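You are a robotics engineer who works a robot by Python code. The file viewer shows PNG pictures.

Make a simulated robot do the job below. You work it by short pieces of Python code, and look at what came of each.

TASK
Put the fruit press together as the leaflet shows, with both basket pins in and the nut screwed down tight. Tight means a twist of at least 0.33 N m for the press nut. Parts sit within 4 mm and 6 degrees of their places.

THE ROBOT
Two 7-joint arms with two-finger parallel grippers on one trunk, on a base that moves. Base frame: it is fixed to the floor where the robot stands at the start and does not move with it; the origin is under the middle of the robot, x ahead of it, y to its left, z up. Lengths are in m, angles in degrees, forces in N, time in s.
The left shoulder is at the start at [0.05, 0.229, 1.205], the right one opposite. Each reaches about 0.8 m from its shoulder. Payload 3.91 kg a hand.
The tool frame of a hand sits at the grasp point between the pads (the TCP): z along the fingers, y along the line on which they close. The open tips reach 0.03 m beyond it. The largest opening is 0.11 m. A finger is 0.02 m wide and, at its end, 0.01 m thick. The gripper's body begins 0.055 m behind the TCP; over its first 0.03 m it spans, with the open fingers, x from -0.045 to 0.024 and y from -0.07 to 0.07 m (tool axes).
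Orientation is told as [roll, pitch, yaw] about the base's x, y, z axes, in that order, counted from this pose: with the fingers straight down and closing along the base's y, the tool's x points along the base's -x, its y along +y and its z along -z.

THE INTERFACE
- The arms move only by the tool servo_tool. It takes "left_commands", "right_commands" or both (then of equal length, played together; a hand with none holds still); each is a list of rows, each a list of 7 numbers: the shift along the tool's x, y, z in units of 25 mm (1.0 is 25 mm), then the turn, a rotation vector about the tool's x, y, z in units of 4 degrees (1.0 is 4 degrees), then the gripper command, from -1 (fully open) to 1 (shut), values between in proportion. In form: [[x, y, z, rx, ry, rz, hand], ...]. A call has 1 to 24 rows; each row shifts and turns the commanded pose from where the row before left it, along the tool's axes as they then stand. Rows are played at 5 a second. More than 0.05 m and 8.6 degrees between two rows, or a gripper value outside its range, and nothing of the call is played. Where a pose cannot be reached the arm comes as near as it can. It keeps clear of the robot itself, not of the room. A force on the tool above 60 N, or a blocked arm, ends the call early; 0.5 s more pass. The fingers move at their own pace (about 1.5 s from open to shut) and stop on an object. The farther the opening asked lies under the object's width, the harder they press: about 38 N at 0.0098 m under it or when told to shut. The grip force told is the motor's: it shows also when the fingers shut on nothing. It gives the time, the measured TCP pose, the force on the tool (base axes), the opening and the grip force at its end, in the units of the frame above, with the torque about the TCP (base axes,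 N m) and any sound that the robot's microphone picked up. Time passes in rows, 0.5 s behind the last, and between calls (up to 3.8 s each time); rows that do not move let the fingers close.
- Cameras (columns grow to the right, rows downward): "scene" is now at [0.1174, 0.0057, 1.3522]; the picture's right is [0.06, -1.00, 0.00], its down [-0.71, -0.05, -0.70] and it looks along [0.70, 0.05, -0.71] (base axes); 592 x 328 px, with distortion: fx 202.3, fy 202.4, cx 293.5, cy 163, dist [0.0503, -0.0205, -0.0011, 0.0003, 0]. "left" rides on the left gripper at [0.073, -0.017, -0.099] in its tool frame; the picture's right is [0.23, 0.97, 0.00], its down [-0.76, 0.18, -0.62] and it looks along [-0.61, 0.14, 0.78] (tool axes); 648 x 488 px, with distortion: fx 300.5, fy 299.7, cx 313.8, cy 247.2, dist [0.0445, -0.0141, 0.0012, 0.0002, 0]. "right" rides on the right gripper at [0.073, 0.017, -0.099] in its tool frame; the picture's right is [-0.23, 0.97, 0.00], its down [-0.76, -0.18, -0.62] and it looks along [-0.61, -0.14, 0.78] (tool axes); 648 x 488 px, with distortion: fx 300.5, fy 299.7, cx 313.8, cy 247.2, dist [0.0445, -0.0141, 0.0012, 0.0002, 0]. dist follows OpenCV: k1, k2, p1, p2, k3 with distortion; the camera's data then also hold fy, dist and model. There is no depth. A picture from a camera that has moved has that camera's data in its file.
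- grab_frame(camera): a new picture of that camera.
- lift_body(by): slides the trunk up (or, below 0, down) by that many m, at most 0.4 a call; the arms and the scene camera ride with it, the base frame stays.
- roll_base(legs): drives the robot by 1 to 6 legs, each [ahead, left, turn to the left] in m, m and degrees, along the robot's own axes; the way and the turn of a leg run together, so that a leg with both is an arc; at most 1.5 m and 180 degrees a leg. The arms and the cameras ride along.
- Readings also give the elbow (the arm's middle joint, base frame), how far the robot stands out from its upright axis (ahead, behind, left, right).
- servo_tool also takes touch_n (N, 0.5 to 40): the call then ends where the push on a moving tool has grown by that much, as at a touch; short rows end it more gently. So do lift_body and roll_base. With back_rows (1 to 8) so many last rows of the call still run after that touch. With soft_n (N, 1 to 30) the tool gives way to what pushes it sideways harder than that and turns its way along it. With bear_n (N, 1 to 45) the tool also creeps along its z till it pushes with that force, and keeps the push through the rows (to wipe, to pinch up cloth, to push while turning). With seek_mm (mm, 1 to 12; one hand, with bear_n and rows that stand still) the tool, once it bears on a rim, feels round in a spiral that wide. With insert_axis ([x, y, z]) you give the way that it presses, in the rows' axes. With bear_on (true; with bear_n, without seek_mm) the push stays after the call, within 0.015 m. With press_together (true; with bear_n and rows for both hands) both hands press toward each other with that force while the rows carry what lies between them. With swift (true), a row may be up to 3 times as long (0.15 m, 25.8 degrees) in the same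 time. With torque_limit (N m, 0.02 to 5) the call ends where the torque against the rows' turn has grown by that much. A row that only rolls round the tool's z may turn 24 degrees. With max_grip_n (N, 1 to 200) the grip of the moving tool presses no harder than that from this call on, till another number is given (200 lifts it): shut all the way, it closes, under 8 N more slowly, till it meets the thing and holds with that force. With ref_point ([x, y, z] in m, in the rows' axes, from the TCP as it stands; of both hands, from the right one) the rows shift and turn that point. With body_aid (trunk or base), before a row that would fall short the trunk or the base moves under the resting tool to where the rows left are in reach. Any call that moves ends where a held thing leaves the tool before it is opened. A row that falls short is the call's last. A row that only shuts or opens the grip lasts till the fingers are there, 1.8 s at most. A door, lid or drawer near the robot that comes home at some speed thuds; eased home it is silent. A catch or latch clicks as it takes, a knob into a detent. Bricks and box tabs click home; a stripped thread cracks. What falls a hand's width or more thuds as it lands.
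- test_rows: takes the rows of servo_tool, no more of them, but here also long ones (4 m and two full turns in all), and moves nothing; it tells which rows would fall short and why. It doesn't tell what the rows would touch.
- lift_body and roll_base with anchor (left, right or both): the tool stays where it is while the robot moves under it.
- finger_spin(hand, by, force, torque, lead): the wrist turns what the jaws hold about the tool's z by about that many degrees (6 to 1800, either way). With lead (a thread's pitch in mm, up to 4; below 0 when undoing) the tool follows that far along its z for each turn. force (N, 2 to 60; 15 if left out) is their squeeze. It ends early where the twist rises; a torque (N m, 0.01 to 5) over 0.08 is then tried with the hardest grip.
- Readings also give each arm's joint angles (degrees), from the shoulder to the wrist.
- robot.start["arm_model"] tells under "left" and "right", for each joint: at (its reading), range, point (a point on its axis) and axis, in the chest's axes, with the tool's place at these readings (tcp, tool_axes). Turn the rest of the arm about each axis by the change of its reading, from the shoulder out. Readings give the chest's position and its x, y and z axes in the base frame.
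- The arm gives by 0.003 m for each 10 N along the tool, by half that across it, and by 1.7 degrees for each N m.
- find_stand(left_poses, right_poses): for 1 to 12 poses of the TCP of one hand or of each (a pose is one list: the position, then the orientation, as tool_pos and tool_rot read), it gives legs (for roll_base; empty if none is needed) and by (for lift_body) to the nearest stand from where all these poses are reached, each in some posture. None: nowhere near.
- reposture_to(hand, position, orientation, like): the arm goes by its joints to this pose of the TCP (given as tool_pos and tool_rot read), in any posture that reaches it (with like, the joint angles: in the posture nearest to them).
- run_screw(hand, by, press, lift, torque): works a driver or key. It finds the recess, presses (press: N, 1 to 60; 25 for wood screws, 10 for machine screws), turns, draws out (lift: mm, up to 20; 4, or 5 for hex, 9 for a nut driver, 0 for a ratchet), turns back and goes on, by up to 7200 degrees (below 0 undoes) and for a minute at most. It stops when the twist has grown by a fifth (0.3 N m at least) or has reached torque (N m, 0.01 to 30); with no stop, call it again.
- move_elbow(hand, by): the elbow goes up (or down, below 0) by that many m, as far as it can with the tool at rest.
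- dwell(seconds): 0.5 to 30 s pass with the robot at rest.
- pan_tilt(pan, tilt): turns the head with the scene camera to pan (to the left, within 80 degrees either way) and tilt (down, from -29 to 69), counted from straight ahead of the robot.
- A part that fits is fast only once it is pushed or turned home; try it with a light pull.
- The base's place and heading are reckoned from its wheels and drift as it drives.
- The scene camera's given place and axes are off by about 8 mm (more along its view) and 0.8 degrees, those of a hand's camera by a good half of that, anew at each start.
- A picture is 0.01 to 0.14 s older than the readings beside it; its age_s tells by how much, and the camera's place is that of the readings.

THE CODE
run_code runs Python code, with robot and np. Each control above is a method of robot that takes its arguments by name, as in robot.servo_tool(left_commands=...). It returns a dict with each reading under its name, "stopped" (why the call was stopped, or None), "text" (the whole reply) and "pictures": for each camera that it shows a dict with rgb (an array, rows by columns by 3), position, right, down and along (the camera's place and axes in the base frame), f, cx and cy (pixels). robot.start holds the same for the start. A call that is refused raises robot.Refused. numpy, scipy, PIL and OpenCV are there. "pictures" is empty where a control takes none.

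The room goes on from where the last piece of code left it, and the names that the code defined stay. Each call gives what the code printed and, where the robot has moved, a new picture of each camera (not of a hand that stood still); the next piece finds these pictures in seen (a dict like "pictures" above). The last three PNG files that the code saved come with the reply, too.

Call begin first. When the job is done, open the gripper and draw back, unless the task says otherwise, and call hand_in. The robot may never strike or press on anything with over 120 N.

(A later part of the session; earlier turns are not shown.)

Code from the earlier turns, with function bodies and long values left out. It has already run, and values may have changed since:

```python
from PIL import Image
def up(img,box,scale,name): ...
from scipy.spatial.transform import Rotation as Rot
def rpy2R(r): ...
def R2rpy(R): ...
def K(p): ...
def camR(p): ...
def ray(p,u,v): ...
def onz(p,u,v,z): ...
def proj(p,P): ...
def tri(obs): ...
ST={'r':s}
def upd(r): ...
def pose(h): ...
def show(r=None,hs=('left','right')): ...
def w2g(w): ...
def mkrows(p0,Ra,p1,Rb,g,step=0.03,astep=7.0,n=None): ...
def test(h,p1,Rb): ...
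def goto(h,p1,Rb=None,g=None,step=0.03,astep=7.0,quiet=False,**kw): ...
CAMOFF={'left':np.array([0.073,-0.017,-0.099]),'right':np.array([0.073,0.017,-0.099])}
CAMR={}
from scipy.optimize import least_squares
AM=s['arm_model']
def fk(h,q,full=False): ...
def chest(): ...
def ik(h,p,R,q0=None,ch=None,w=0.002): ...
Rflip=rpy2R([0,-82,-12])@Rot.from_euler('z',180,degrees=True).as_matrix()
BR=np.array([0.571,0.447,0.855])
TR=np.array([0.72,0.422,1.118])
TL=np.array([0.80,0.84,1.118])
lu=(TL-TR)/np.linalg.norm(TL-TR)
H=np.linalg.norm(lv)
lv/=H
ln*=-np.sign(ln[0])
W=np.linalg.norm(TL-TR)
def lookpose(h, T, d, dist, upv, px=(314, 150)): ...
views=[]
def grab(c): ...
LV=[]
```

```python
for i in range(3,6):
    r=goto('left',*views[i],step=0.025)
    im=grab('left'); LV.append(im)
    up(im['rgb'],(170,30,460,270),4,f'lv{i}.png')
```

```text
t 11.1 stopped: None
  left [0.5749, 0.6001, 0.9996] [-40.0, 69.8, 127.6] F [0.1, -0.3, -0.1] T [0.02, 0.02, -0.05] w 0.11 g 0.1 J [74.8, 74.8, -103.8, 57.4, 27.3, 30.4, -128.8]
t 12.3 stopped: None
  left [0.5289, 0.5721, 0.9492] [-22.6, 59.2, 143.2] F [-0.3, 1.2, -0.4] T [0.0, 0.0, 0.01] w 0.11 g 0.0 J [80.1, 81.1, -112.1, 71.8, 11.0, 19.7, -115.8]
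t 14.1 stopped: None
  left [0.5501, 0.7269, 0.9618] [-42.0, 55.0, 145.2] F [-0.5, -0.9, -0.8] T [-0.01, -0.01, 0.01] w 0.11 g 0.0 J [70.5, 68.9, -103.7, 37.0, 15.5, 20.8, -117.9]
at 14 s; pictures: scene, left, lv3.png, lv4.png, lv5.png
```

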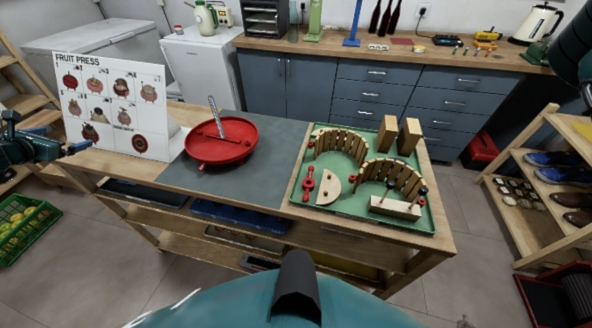

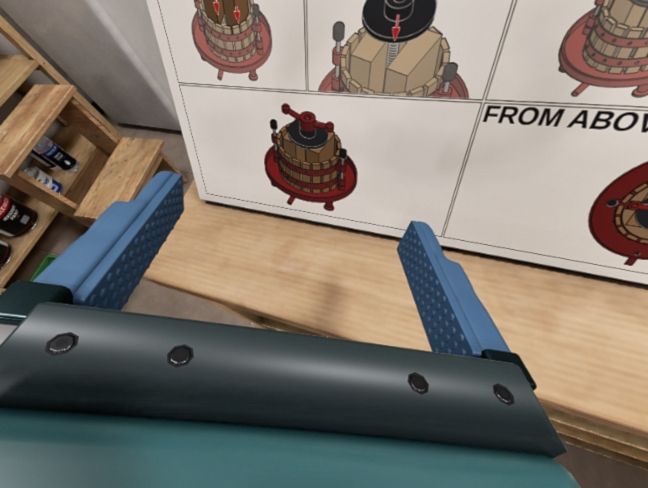

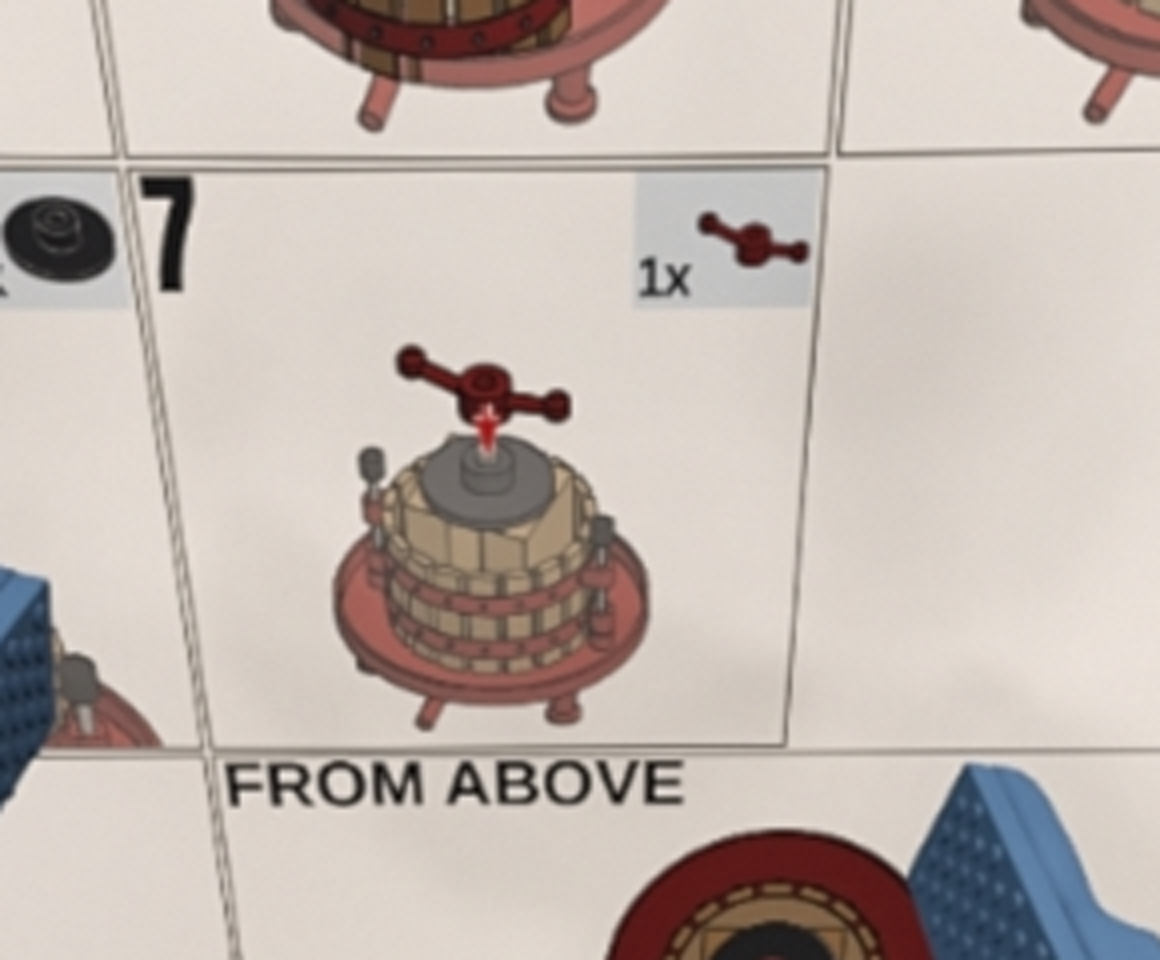

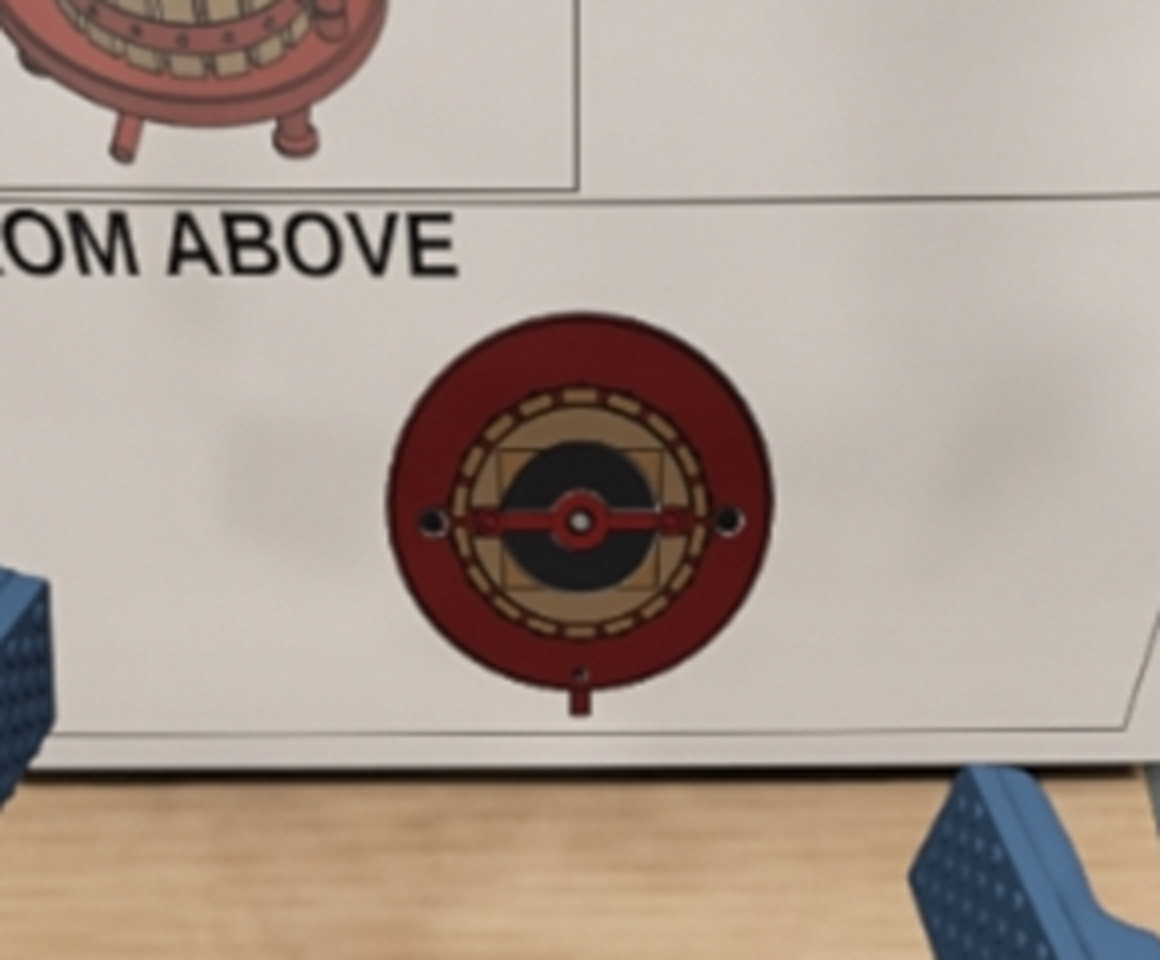

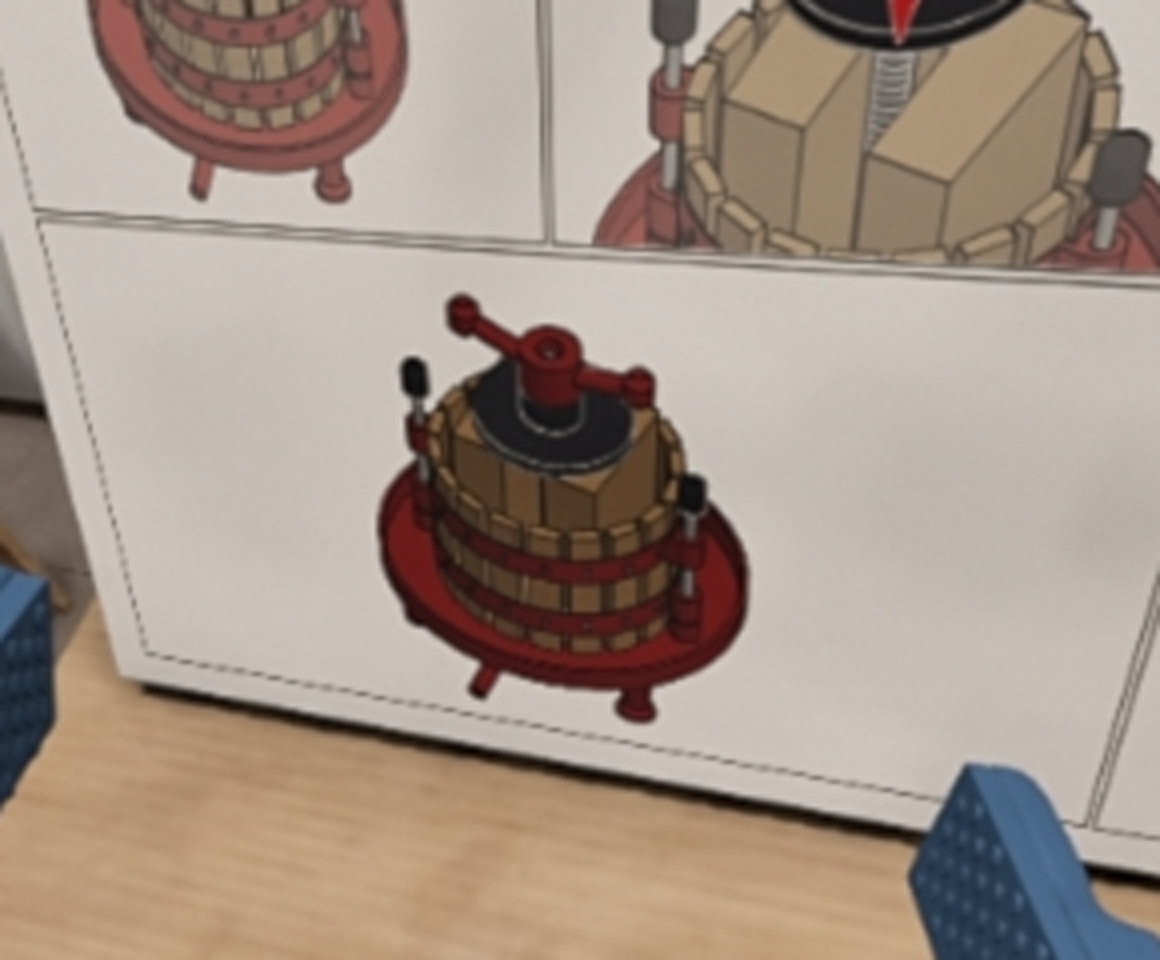

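```python
ALL=[]   # (hand, pic, toolpos, toolR)
p,R=pose('left')
goto('left',[0.46,0.68,1.05],R)
goto('left',[0.44,0.60,1.22],Rflip)
r=upd(robot.reposture_to(hand='left',position=[0.45,0.28,1.22],orientation=[0,0,0],like=[120,45,-95,85,-70,108,-140]));show()
for im in LV[:0]: pass
im=grab('left');p,R=pose('left');print(R.T@(im['position']-p),R.T@camR(im))
r=robot.grab_frame(camera='left');print(r.keys(),r['text'])
```

```text
t 15.9 stopped: None
  left [0.4568, 0.6773, 1.0484] [-42.0, 55.1, 145.3] F [-0.3, -1.2, -0.2] T [0.01, 0.01, -0.04] w 0.11 g 0.1 J [86.5, 99.8, -101.1, 83.8, -72.9, 11.1, -41.1]
t 17.9 stopped: None
  left [0.4435, 0.5995, 1.2206] [-2.0, 81.7, 166.3] F [-0.6, 0.2, -0.7] T [-0.01, -0.02, 0.0] w 0.11 g 0.1 J [105.6, 106.4, -92.0, 89.6, -39.6, 35.6, -54.0]
t 20.3 stopped: None
  left [0.4495, 0.2804, 1.2203] [0.1, 0.2, -0.3] F [-0.2, -0.6, -0.9] T [-0.05, 0.0, 0.0] w 0.11 g 0.1 J [129.3, 50.2, -106.8, 91.6, -64.9, 103.6, -139.6]
  right [0.3534, -0.5794, 1.1749] [0.0, -0.1, 0.0] F [0.2, -0.2, 0.5] T [0.03, 0.05, 0.0] w 0.1099 g 0.0 J [110.6, 6.7, 81.6, 80.4, 70.7, 98.8, 89.9]
[ 0.0726 -0.0163 -0.0983] [[ 0.2271 -0.7607 -0.608 ]
 [ 0.9738  0.1781  0.1409]
 [ 0.0011 -0.6241  0.7813]]
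dict_keys(['stopped', 'text', 'taken', 'pictures']) taken
at 20 s; pictures: scene, left
```

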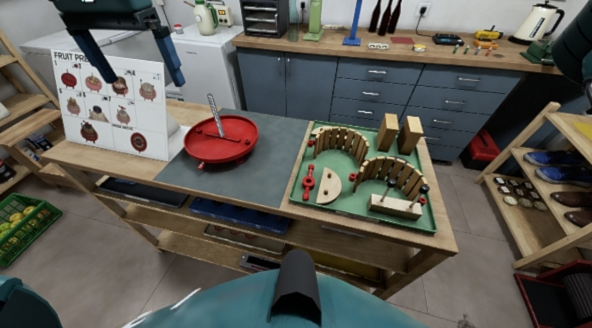

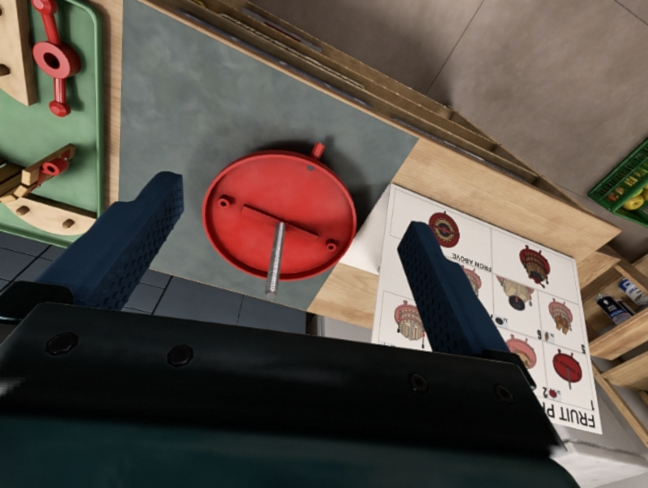

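```python
def snap(h):
    im=grab(h); p,R=pose(h); im['tp']=p; im['tR']=R; im['hand']=h; im['base']=np.array(ST['r']['robot x, y, heading']); ALL.append(im); return im
goto('right',[0.33,-0.55,1.15],rpy2R([0,0,100]))
im=snap('right')
```

```text
t 23.6 stopped: None
  right [0.3297, -0.5507, 1.1492] [-0.2, -0.2, 100.2] F [-0.5, 0.0, 0.5] T [0.0, 0.01, -0.02] w 0.1099 g 0.0 J [118.6, 0.4, 92.2, 93.0, 61.6, 86.5, -12.1]
at 24 s; pictures: scene, right
```

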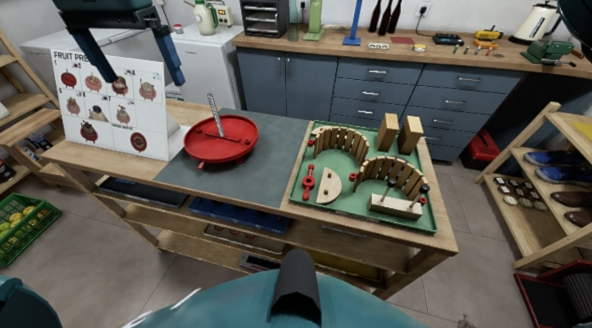

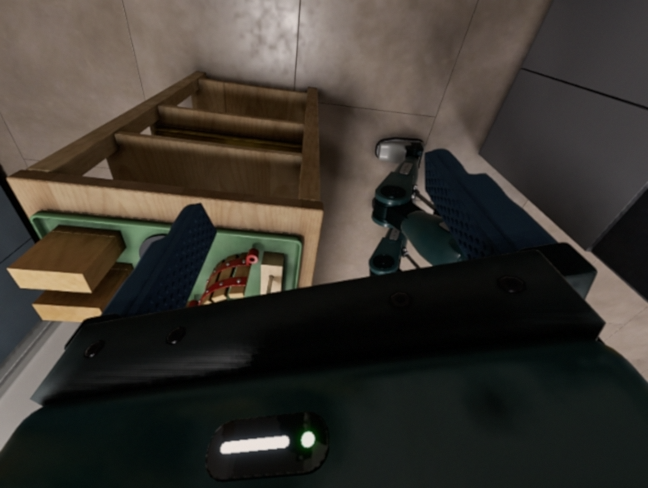

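```python
up(im['rgb'],(280,60,500,290),4,'a.png')
print('toe',onz(im,376,150,0.02),'heel',onz(im,422,150,0.02))
print('table leg',onz(im,319,92,0.0),onz(im,196,74,0))
print('table corner',onz(im,323,210,0.853),onz(im,8,180,0.853))
for z in(0.3,0.4,0.5,0.6):print('knee',z,onz(im,372,205,z),onz(im,369,268,z))
print(ST['r']['stands out'],ST['r']['trunk travel left (down, up)'])
```

```text
toe [ 0.0948 -0.1498  0.02  ] heel [-0.0937 -0.1387  0.02  ]
table leg [ 0.3211 -0.3738  0.    ] [ 0.7607 -0.4526  0.    ]
table corner [ 0.3243 -0.3841  0.853 ] [ 0.7613 -0.4543  0.853 ]
knee 0.3 [ 0.1457 -0.0561  0.3   ] [0.1374 0.2545 0.3   ]
knee 0.4 [ 0.1646 -0.1163  0.4   ] [0.1571 0.1615 0.4   ]
knee 0.5 [ 0.1835 -0.1765  0.5   ] [0.1769 0.0686 0.5   ]
knee 0.6 [ 0.2024 -0.2367  0.6   ] [ 0.1967 -0.0244  0.6   ]
[0.498, 0.295, 0.524, 0.653] [-0.421, 0.082]
at 24 s; pictures: a.png
```

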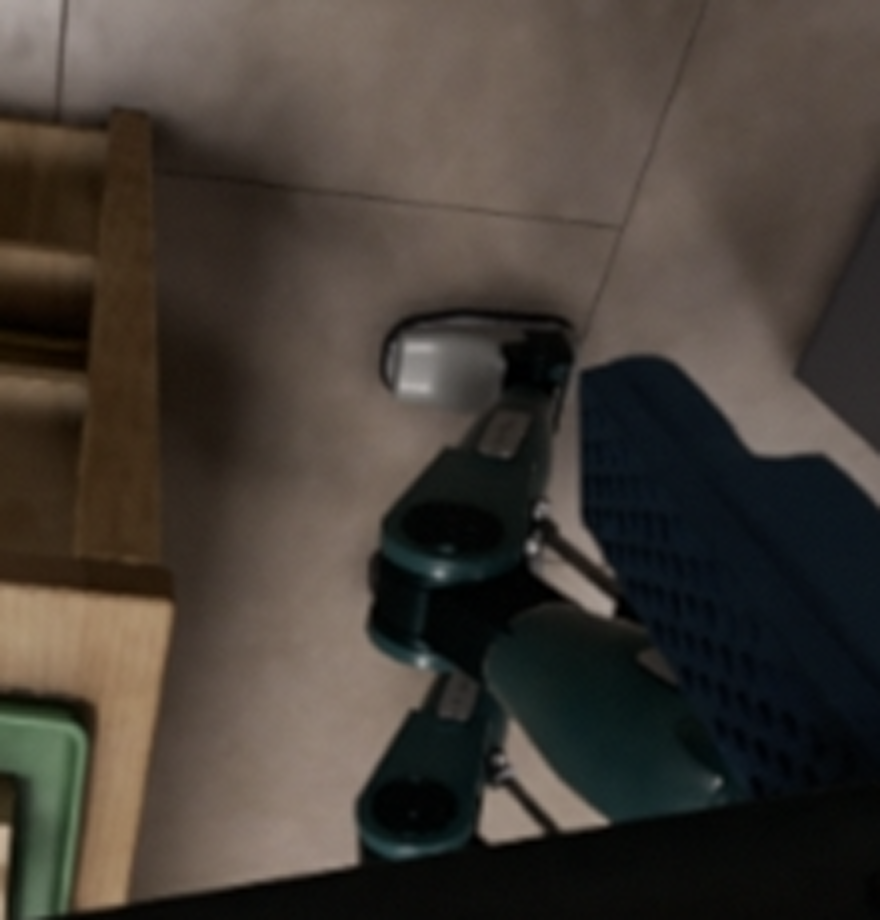

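```python
goto('right',[0.33,-0.45,1.2],rpy2R([0,0,20]))
r=upd(robot.roll_base(legs=[[0,0,-10],[0,0.15,0],[0.13,0,0]]));print(r['text'])
```

```text
t 26.3 stopped: None
  right [0.3315, -0.4488, 1.1992] [-0.4, 0.2, 19.9] F [0.6, -0.2, 0.0] T [0.0, -0.02, 0.0] w 0.1099 g 0.0 J [111.9, -17.2, 77.0, 104.9, 64.2, 101.9, 67.1]
clock: 33.6
left_tool_pos: [0.6163, 0.3259, 1.2192]
left_tool_rot: [-0.1, 0.2, -10.3]
left_force: [0.3, -0.1, 0.3]
left_wrist_torque: [-0.01, -0.01, 0.02]
left_width: 0.11
left_grip_force: 0.0
left_joint angles: [129.3, 50.2, -106.7, 91.4, -64.8, 103.6, -139.5]
left_elbow: [0.4206, 0.5383, 1.3304]
right_tool_pos: [0.369, -0.3705, 1.1998]
right_tool_rot: [-0.2, 0.2, 9.8]
right_force: [0.5, -0.5, -1.4]
right_wrist_torque: [0.0, -0.01, 0.03]
right_width: 0.1099
right_grip_force: 0.1
right_joint angles: [111.9, -17.0, 77.1, 104.9, 64.2, 101.9, 67.0]
right_elbow: [0.4204, -0.0795, 1.3189]
trunk travel left (down, up): [-0.421, 0.082]
robot x, y, heading: [0.1263, 0.131, -10.1]
stands out: [0.499, 0.295, 0.524, 0.519]
chest position: [0.1248, 0.1304, 1.2008]
chest axes: [[0.9843, -0.1767, 0.0], [0.1767, 0.9843, 0.0], [0.0, 0.0, 1.0]]
head pan, tilt: [3.7, 45.5]
stops so far: 1
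stopped in leg 3: the robot was blocked (the scanner: something stands in the base's way); the commanded pose is now the measured one
at 34 s; pictures: scene, right, left
```

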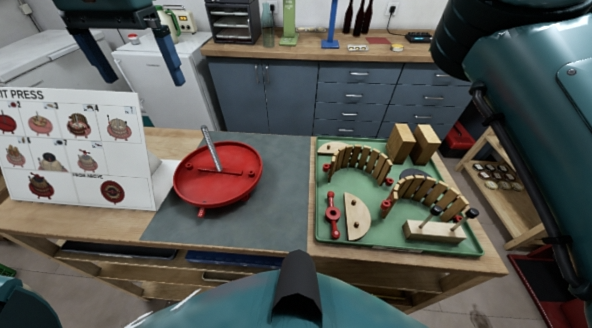

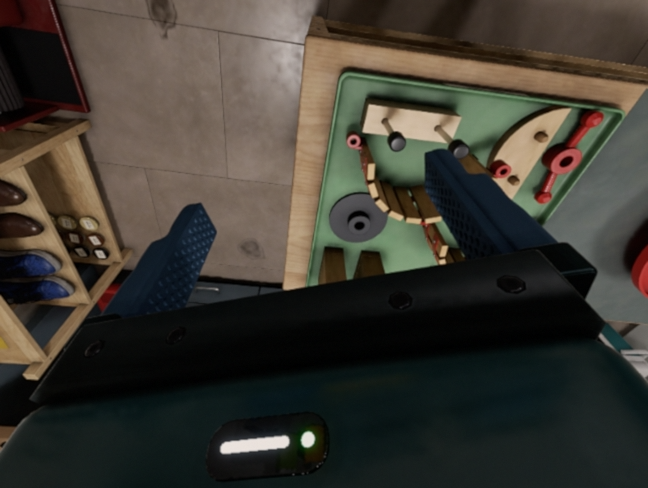

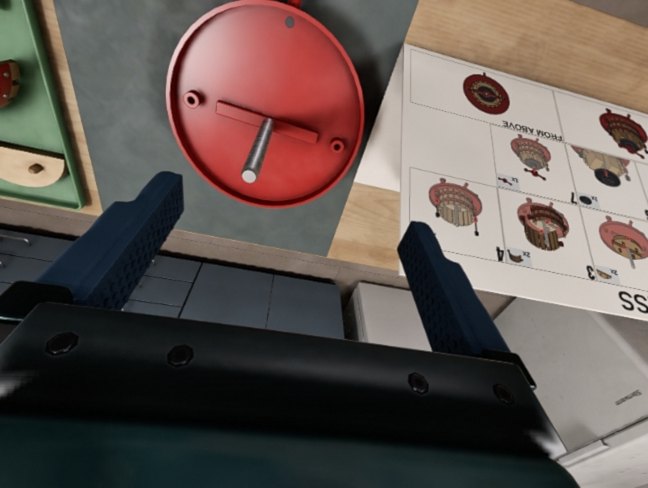

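```python
def sv(im,name,scale=1.6,box=(0,0,648,330)): up(im['rgb'],box,scale,name)
RP=[([0.45,-0.27,1.15],[0,0,10]),([0.45,-0.12,1.13],[0,0,-10]),([0.50,-0.02,1.12],[0,8,-40]),([0.58,-0.08,1.10],[0,0,-10]),([0.58,-0.22,1.10],[0,-8,5]),([0.57,-0.32,1.12],[0,0,55]),([0.60,-0.28,1.14],[8,0,100]),([0.66,-0.15,1.14],[0,0,165])]
for p,rp in RP: print(p,rp,ik('right',p,rpy2R(rp),q0=[110,0,80,80,65,95,80-rp[2]]))
```

```text
[0.45, -0.27, 1.15] [0, 0, 10] (array([149.6, -23. , 136.3, 109.8,  40.2,  66.8, 107.2]), 0.0, 0.0, array([ 0.31 , -0.025,  1.444]))
[0.45, -0.12, 1.13] [0, 0, -10] (array([154.1, -23. , 147. , 114.5,  46.9,  73.5, 130.6]), 0.062, 15.9, array([ 0.292, -0.019,  1.454]))
[0.5, -0.02, 1.12] [0, 8, -40] (array([136.9, -23. , 147. ,  89.6,  53.8,  94.6, 172. ]), 0.1091, 24.4, array([ 0.36 , -0.032,  1.401]))
[0.58, -0.08, 1.1] [0, 0, -10] (array([126.9, -23. , 147. ,  66.9,  46.8,  88.3, 160.2]), 0.0626, 15.7, array([ 0.391, -0.037,  1.361]))
[0.58, -0.22, 1.1] [0, -8, 5] (array([138.5, -23. , 146.5,  94. ,  50.1,  59.2, 124.8]), 0.0, 0.0, array([ 0.354, -0.031,  1.407]))
[0.57, -0.32, 1.12] [0, 0, 55] (array([103.7, -22.5,  90.9,  78. ,  78.4,  96.8,  58.7]), 0.0, 0.0, array([ 0.432, -0.056,  1.27 ]))
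[0.6, -0.28, 1.14] [8, 0, 100] (array([103.2, -23. ,  88.6,  64.7,  74.4, 104.6,  25.6]), 0.0, 0.0, array([ 0.433, -0.053,  1.268]))
[0.66, -0.15, 1.14] [0, 0, 165] (array([128.8, -23. , 147. ,  61.4,  39.9,  79.7, -10.1]), 0.0006, 0.2, array([ 0.386, -0.036,  1.369]))
at 34 s; pictures: none, as the robot has not moved
```

```python
def ikm(h,p,R,q0,ch=None,w=0.01):
    # posture with the best distance from the joint ends
    c,C=ch or chest(); pl=C.T@(np.array(p)-c); Rl=C.T@R
    rg=np.array(AM[h]['range']);mid=rg.mean(1);hw=(rg[:,1]-rg[:,0])/2
    def f(q):
        a,B=fk(h,q); return np.r_[(a-pl)*20,Rot.from_matrix(B@Rl.T).as_rotvec()*4,w*((q-mid)/hw)**3]
    r=least_squares(f,np.clip(q0,rg[:,0]+1,rg[:,1]-1),bounds=(rg[:,0],rg[:,1]),x_scale=50,max_nfev=60)
    a,B,pts=fk(h,r.x,True)
    return r.x.round(0),round(float(np.linalg.norm(a-pl)),4),round(float(np.degrees(Rot.from_matrix(B@Rl.T).magnitude())),1),(C@pts[3]+c).round(3)
for p,rp in RP: print(p,rp,ikm('right',p,rpy2R(rp),q0=[110,35,-88,72,-76,100,-60-rp[2]]))
```

```text
[0.45, -0.27, 1.15] [0, 0, 10] (array([ 118.,   70.,  -97.,  110.,  -74.,  105., -159.]), 0.0, 0.0, array([ 0.193, -0.403,  1.258]))
[0.45, -0.12, 1.13] [0, 0, -10] (array([ 119.,   51., -100.,  120.,  -68.,   93., -112.]), 0.0, 0.0, array([ 0.274, -0.363,  1.299]))
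[0.5, -0.02, 1.12] [0, 8, -40] (array([ 115.,   31., -100.,  104.,  -61.,   86.,  -80.]), 0.0, 0.0, array([ 0.356, -0.289,  1.313]))
[0.58, -0.08, 1.1] [0, 0, -10] (array([ 110.,   31., -102.,   91.,  -73.,   88., -122.]), 0.0, 0.0, array([ 0.365, -0.29 ,  1.293]))
[0.58, -0.22, 1.1] [0, -8, 5] (array([ 106.,   51.,  -97.,   94.,  -83.,   88., -153.]), 0.0, 0.0, array([ 0.291, -0.365,  1.257]))
[0.57, -0.32, 1.12] [0, 0, 55] (array([ 133.,   52., -133.,  108.,  -90.,   75., -172.]), 0.0588, 32.7, array([ 0.246, -0.363,  1.33 ]))
[0.6, -0.28, 1.14] [8, 0, 100] (array([ 140.,   36., -147.,  121., -112.,   56., -172.]), 0.1055, 57.5, array([ 0.278, -0.307,  1.386]))
[0.66, -0.15, 1.14] [0, 0, 165] (array([  98.,    8., -147.,    2., -164., -112., -169.]), 0.0388, 50.7, array([ 0.431, -0.191,  1.226]))
at 34 s; pictures: none, as the robot has not moved
```

```python
goto('right',[0.37,-0.37,1.27])
q=ikm('right',[0.45,-0.27,1.24],rpy2R([0,0,-10]),q0=[118,70,-97,110,-74,105,-139]);print(q)
r=upd(robot.reposture_to(hand='right',position=[0.45,-0.27,1.24],orientation=[0,0,-10],like=[float(x) for x in q[0]]));show()
```

```text
t 34.7 stopped: None
  right [0.3693, -0.3696, 1.2703] [-0.2, 0.2, 9.7] F [0.0, 0.7, 0.6] T [-0.01, -0.01, 0.0] w 0.1099 g 0.0 J [119.4, -15.2, 73.9, 95.5, 57.6, 108.2, 70.2]
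(array([ 134.,   63., -104.,  100.,  -65.,  112., -141.]), 0.0, 0.0, array([ 0.201, -0.387,  1.309]))
Traceback (most recent call last):
  File "code18", line 4, in <module>
    r=upd(robot.reposture_to(hand='right',position=[0.45,-0.27,1.24],orientation=[0,0,-10],like=[float(x) for x in q[0]]));show()
          ~~~~~~~~~~~~~~~~~~^^^^^^^^^^^^^^^^^^^^^^^^^^^^^^^^^^^^^^^^^^^^^^^^^^^^^^^^^^^^^^^^^^^^^^^^^^^^^^^^^^^^^^^^^^^^^
Refused: it found no way there; nothing moved
at 35 s; pictures: scene, right
```

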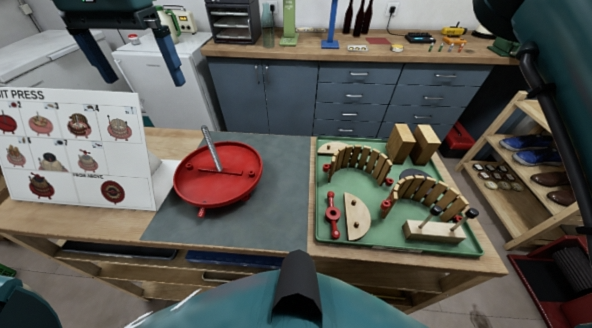

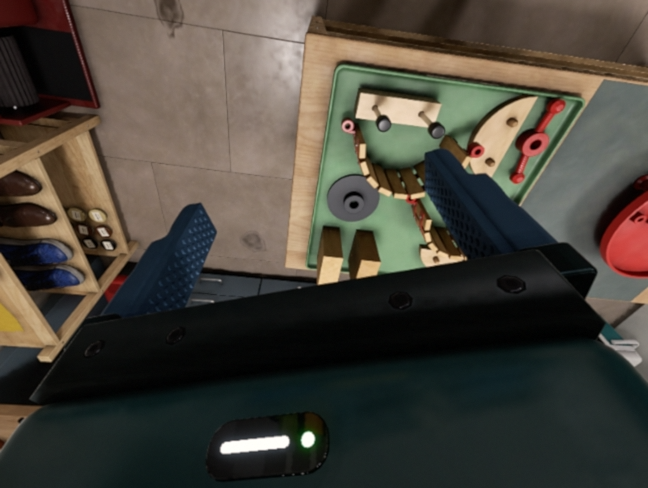

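```python
def fkw(h,q):
    c,C=chest(); a,B,pts=fk(h,q,True); return C@a+c,C@B,pts@C.T+c
q0=np.array(ST['r']['right_joint angles'])
way=[q0,np.array([85,5,60,65,50,75,50]),np.array([65,15,0,60,0,65,-30]),np.array([85,35,-60,65,-45,80,-100]),np.array([120,55,-98,92,-70,108,-135])]
for a,b in zip(way[:-1],way[1:]):
    for t in (0.25,0.5,0.75,1):
        q=a+(b-a)*t;p,R,pts=fkw('right',q);print(q.round(0),'tcp',p.round(2),'z',R[:,2].round(2),'elb',pts[3].round(2),'wr',pts[5].round(2))
```

```text
[111. -10.  70.  88.  56. 100.  65.] tcp [ 0.37 -0.43  1.26] z [-0.24 -0.19 -0.95] elb [ 0.42 -0.12  1.32] wr [ 0.41 -0.39  1.44]
[102.  -5.  67.  80.  54.  92.  60.] tcp [ 0.37 -0.49  1.25] z [-0.46 -0.36 -0.81] elb [ 0.43 -0.15  1.27] wr [ 0.45 -0.42  1.41]
[94. -0. 63. 73. 52. 83. 55.] tcp [ 0.37 -0.54  1.25] z [-0.61 -0.51 -0.6 ] elb [ 0.43 -0.18  1.23] wr [ 0.49 -0.44  1.36]
[85.  5. 60. 65. 50. 75. 50.] tcp [ 0.39 -0.58  1.24] z [-0.68 -0.65 -0.35] elb [ 0.43 -0.2   1.18] wr [ 0.52 -0.46  1.3 ]
[80.  8. 45. 64. 38. 72. 30.] tcp [ 0.39 -0.56  1.35] z [-0.76 -0.63  0.13] elb [ 0.42 -0.21  1.16] wr [ 0.54 -0.44  1.32]
[75. 10. 30. 62. 25. 70. 10.] tcp [ 0.44 -0.49  1.43] z [-0.67 -0.47  0.57] elb [ 0.42 -0.22  1.14] wr [ 0.57 -0.4   1.32]
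[ 70.  12.  15.  61.  12.  68. -10.] tcp [ 0.52 -0.4   1.46] z [-0.44 -0.18  0.88] elb [ 0.41 -0.23  1.12] wr [ 0.6  -0.36  1.3 ]
[ 65  15   0  60   0  65 -30] tcp [ 0.61 -0.29  1.44] z [-0.13  0.17  0.98] elb [ 0.39 -0.23  1.09] wr [ 0.64 -0.32  1.25]
[ 70.  20. -15.  61. -11.  69. -48.] tcp [ 0.62 -0.18  1.44] z [-0.1   0.59  0.8 ] elb [ 0.39 -0.25  1.12] wr [ 0.64 -0.29  1.29]
[ 75.  25. -30.  62. -22.  72. -65.] tcp [ 0.63 -0.1   1.4 ] z [-0.04  0.88  0.47] elb [ 0.39 -0.27  1.14] wr [ 0.64 -0.27  1.31]
[ 80.  30. -45.  64. -34.  76. -82.] tcp [ 0.65 -0.06  1.32] z [0.04 1.   0.05] elb [ 0.38 -0.29  1.17] wr [ 0.64 -0.25  1.31]
[  85   35  -60   65  -45   80 -100] tcp [ 0.66 -0.08  1.23] z [ 0.1   0.92 -0.37] elb [ 0.36 -0.31  1.19] wr [ 0.64 -0.26  1.3 ]
[  94.   40.  -70.   72.  -51.   87. -109.] tcp [ 0.62 -0.1   1.22] z [ 0.06  0.76 -0.65] elb [ 0.35 -0.33  1.22] wr [ 0.61 -0.25  1.34]
[ 102.   45.  -79.   78.  -58.   94. -118.] tcp [ 0.59 -0.15  1.2 ] z [ 0.04  0.52 -0.85] elb [ 0.32 -0.35  1.26] wr [ 0.58 -0.25  1.37]
[ 111.   50.  -88.   85.  -64.  101. -126.] tcp [ 0.55 -0.2   1.2 ] z [ 0.    0.26 -0.96] elb [ 0.29 -0.36  1.28] wr [ 0.55 -0.25  1.38]
[ 120   55  -98   92  -70  108 -135] tcp [ 0.51 -0.25  1.19] z [-0.05  0.01 -1.  ] elb [ 0.26 -0.37  1.3 ] wr [ 0.52 -0.25  1.38]
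at 35 s; pictures: none, as the robot has not moved
```

```python
def repq(h,q):
    p,R,_=fkw(h,np.array(q,float))
    r=upd(robot.reposture_to(hand=h,position=[float(x) for x in p],orientation=[float(x) for x in R2rpy(R)],like=[float(x) for x in q]));show(r,(h,));return r
for q in [way[1],(way[1]+way[2])/2,way[2],(way[2]+way[3])/2,way[3],way[4]]:
    r=repq('right',q)
    if r['stopped']:break
```

```text
t 36.3 stopped: None
  right [0.3901, -0.5846, 1.2399] [16.0, 68.8, 60.9] F [-0.6, -0.7, 0.7] T [0.02, 0.01, 0.0] w 0.1099 g 0.0 J [92.2, 2.1, 71.2, 64.6, 36.5, 70.2, 55.2]
t 37.8 stopped: None
  right [0.4433, -0.4927, 1.4243] [135.4, 35.6, 155.2] F [-0.6, 1.7, 0.2] T [-0.01, 0.07, -0.01] w 0.1099 g 0.0 J [81.5, 0.8, 49.6, 62.9, 0.5, 67.6, 23.4]
Traceback (most recent call last):
  File "code20", line 6, in <module>
    r=repq('right',q)
  File "code20", line 4, in repq
    r=upd(robot.reposture_to(hand=h,position=[float(x) for x in p],orientation=[float(x) for x in R2rpy(R)],like=[float(x) for x in q]));show(r,(h,));return r
          ~~~~~~~~~~~~~~~~~~^^^^^^^^^^^^^^^^^^^^^^^^^^^^^^^^^^^^^^^^^^^^^^^^^^^^^^^^^^^^^^^^^^^^^^^^^^^^^^^^^^^^^^^^^^^^^^^^^^^^^^^^^^^
Refused: it found no way there; nothing moved
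at 38 s; pictures: scene, right
```

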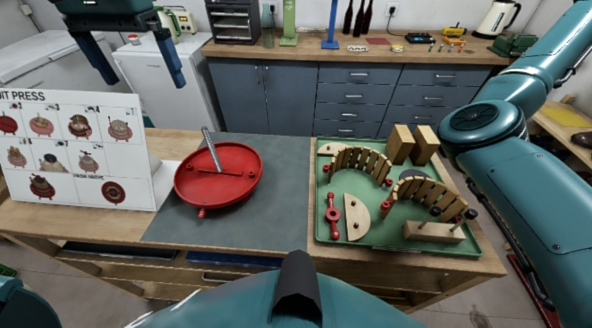

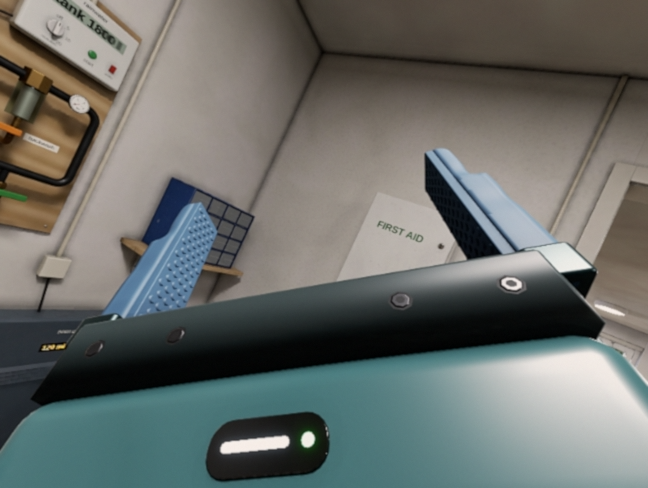

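```python
for q in [(way[2]+way[3])/2,way[3],(way[3]+way[4])/2,way[4]]:
    try:
        r=repq('right',q)
    except robot.Refused as e: print('refused',q,e)
```

```text
t 40.6 stopped: None
  right [0.6298, -0.0993, 1.4008] [167.3, 61.3, 77.9] F [0.4, -0.6, -0.1] T [-0.02, 0.0, -0.01] w 0.1099 g 0.0 J [75.3, 24.3, -28.3, 62.5, -24.3, 72.5, -63.4]
t 42.3 stopped: None
  right [0.6564, -0.0795, 1.2233] [57.9, 45.6, -30.5] F [-0.6, -0.5, -0.6] T [0.0, 0.02, -0.03] w 0.1099 g 0.0 J [86.7, 36.1, -64.1, 65.5, -41.9, 78.3, -101.6]
t 43.4 stopped: None
  right [0.5855, -0.1464, 1.1998] [28.8, 14.0, -27.4] F [-0.3, -0.6, -0.1] T [0.01, -0.04, 0.01] w 0.1099 g 0.1 J [100.6, 45.1, -76.7, 79.2, -58.9, 94.3, -117.1]
t 44.9 stopped: None
  right [0.5099, -0.2514, 1.1944] [0.0, 2.8, -16.1] F [0.3, 0.6, -0.6] T [0.0, -0.02, -0.01] w 0.1099 g 0.0 J [126.0, 54.2, -106.4, 92.0, -66.9, 104.7, -136.4]
at 45 s; pictures: scene, right
```

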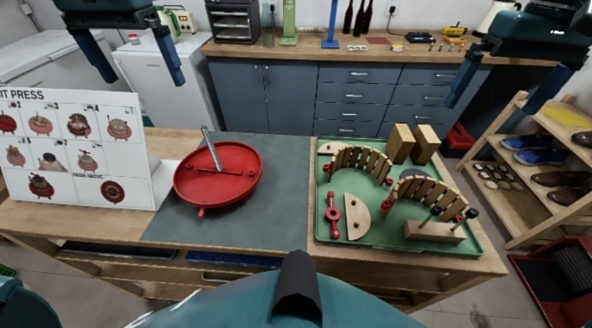

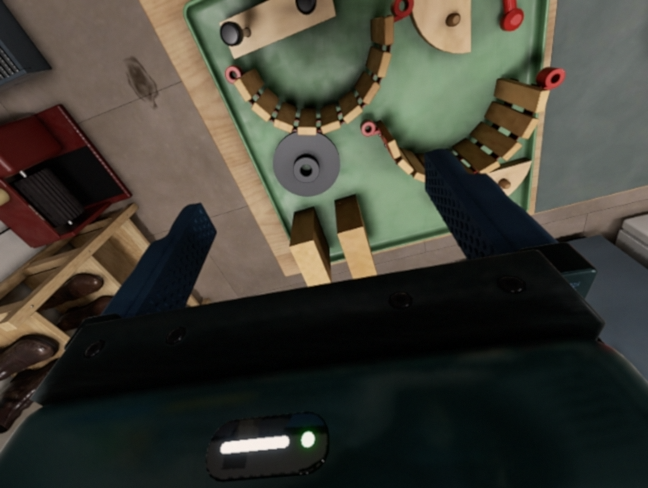

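```python
ALL=[]
def settle(h):
    return upd(robot.dwell(seconds=0.5))
RP=[([0.45,-0.25,1.15],[0,0,-10]),([0.45,-0.14,1.12],[0,0,-5]),([0.48,-0.06,1.10],[0,8,-30]),([0.56,-0.06,1.10],[0,0,-10]),([0.64,-0.10,1.10],[0,0,-10]),([0.60,-0.20,1.10],[0,-8,0]),([0.58,-0.26,1.10],[0,5,-20]),
([0.56,-0.20,1.12],[0,0,-50]),([0.58,-0.10,1.13],[0,0,-80]),([0.52,-0.06,1.13],[10,0,-100]),([0.60,-0.08,1.15],[0,8,-130]),([0.62,-0.14,1.15],[0,0,-160]),([0.58,-0.18,1.13],[0,0,-190])]
for p,rp in RP: print(p,rp,ikm('right',p,rpy2R(rp),q0=[110,35,-88,72,-76,100,-130-rp[2]]))
```

```text
[0.45, -0.25, 1.15] [0, 0, -10] (array([ 120.,   68.,  -99.,  112.,  -72.,  103., -135.]), 0.0, 0.0, array([ 0.2  , -0.4  ,  1.267]))
[0.45, -0.14, 1.12] [0, 0, -5] (array([ 117.,   55.,  -99.,  120.,  -70.,   93., -120.]), 0.0, 0.0, array([ 0.262, -0.373,  1.286]))
[0.48, -0.06, 1.1] [0, 8, -30] (array([ 113.,   39., -101.,  110.,  -64.,   87.,  -91.]), 0.0, 0.0, array([ 0.333, -0.321,  1.297]))
[0.56, -0.06, 1.1] [0, 0, -10] (array([ 111.,   30., -102.,   96.,  -72.,   87., -117.]), 0.0, 0.0, array([ 0.364, -0.288,  1.298]))
[0.64, -0.1, 1.1] [0, 0, -10] (array([ 107.,   24., -102.,   73.,  -74.,   90., -134.]), 0.0, 0.0, array([ 0.387, -0.262,  1.283]))
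[0.6, -0.2, 1.1] [0, -8, 0] (array([ 107.,   46.,  -98.,   90.,  -83.,   87., -147.]), 0.0, 0.0, array([ 0.313, -0.349,  1.264]))
[0.58, -0.26, 1.1] [0, 5, -20] (array([ 109.,   47., -104.,   78.,  -74.,   96., -140.]), 0.0, 0.0, array([ 0.308, -0.351,  1.271]))
[0.56, -0.2, 1.12] [0, 0, -50] (array([ 114.,   47., -104.,   92.,  -74.,   93.,  -96.]), 0.0, 0.0, array([ 0.3  , -0.35 ,  1.289]))
[0.58, -0.1, 1.13] [0, 0, -80] (array([ 115.,   32., -105.,   89.,  -69.,   90.,  -56.]), 0.0, 0.0, array([ 0.351, -0.295,  1.313]))
[0.52, -0.06, 1.13] [10, 0, -100] (array([ 118.,   37., -101.,  111.,  -77.,   85.,  -17.]), 0.0, 0.0, array([ 0.332, -0.311,  1.319]))
[0.6, -0.08, 1.15] [0, 8, -130] (array([ 114.,   32., -100.,   87.,  -69.,   86.,   -6.]), 0.0, 0.0, array([ 0.354, -0.293,  1.309]))
[0.62, -0.14, 1.15] [0, 0, -160] (array([ 116.,   30., -106.,   75.,  -68.,   93.,   12.]), 0.0, 0.0, array([ 0.357, -0.285,  1.317]))
[0.58, -0.18, 1.13] [0, 0, -190] (array([ 115.,   41., -105.,   87.,  -71.,   92.,   44.]), 0.0, 0.0, array([ 0.32 , -0.331,  1.301]))
at 45 s; pictures: none, as the robot has not moved
```

```python
def sheet(ims,name,cols=2,h=330):
    t=[i['rgb'][:h] for i in ims]
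    while len(t)%cols:t.append(np.zeros_like(t[0]))
    Image.fromarray(np.vstack([np.hstack(t[i:i+cols]) for i in range(0,len(t),cols)])).save(name)
for p,rp in RP:
    r=goto('right',p,rpy2R(rp),quiet=True)
    if r['stopped']: print(r['text']);break
    settle('right'); im=snap('right')
    print(len(ALL)-1,im['tp'],R2rpy(im['tR']),im['tR'].T@(im['position']-im['tp']),ST['r']['chest position'])
sheet(ALL[0:6],'a.png');sheet(ALL[6:13],'b.png')
```

```text
0 [ 0.4522 -0.2502  1.1498] [  0.    0.2 -10.3] [ 0.0742  0.0165 -0.1001] [0.1243, 0.1309, 1.2009]
1 [ 0.4478 -0.1409  1.1214] [ 0.   0.  -5.1] [ 0.073   0.0157 -0.0993] [0.1242, 0.1309, 1.2005]
2 [ 0.4791 -0.0566  1.101 ] [  0.    7.9 -29.6] [ 0.073   0.0159 -0.0977] [0.1237, 0.131, 1.2023]
3 [ 0.563  -0.0618  1.0989] [  0.    0.  -10.3] [ 0.0731  0.0187 -0.1005] [0.1235, 0.1296, 1.2008]
4 [ 0.6383 -0.1027  1.0971] [ 0.1 -0.3 -9.8] [ 0.0737  0.0179 -0.1003] [0.1235, 0.1296, 1.2008]
5 [ 0.5983 -0.1979  1.1021] [ 0.  -7.6 -0.2] [ 0.0742  0.0165 -0.0992] [0.1248, 0.1296, 1.1987]
6 [ 0.5823 -0.2577  1.1009] [ -0.1   4.8 -19.8] [ 0.0734  0.017  -0.0981] [0.1238, 0.13, 1.2067]
7 [ 0.557  -0.2021  1.1204] [  0.    0.  -49.8] [ 0.0746  0.0176 -0.0989] [0.1249, 0.1304, 1.2049]
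8 [ 0.5826 -0.0994  1.1307] [ -0.1   0.3 -80.3] [ 0.0747  0.0168 -0.099 ] [0.1237, 0.13, 1.205]
9 [ 0.5204 -0.0591  1.1296] [   9.9   -0.1 -100.1] [ 0.074   0.0147 -0.0998] [0.1238, 0.13, 1.205]
10 [ 0.6014 -0.0809  1.1484] [   0.1    8.2 -129.9] [ 0.0738  0.015  -0.098 ] [0.1237, 0.13, 1.2054]
11 [ 0.619  -0.1396  1.1504] [   0.5    0.1 -160.2] [ 0.0717  0.0162 -0.0998] [0.1237, 0.13, 1.2054]
12 [ 0.5793 -0.1801  1.1321] [ -0.2  -0.2 170.2] [ 0.0724  0.0171 -0.0999] [0.1237, 0.13, 1.2045]
at 68 s; pictures: scene, right, a.png, b.png
```

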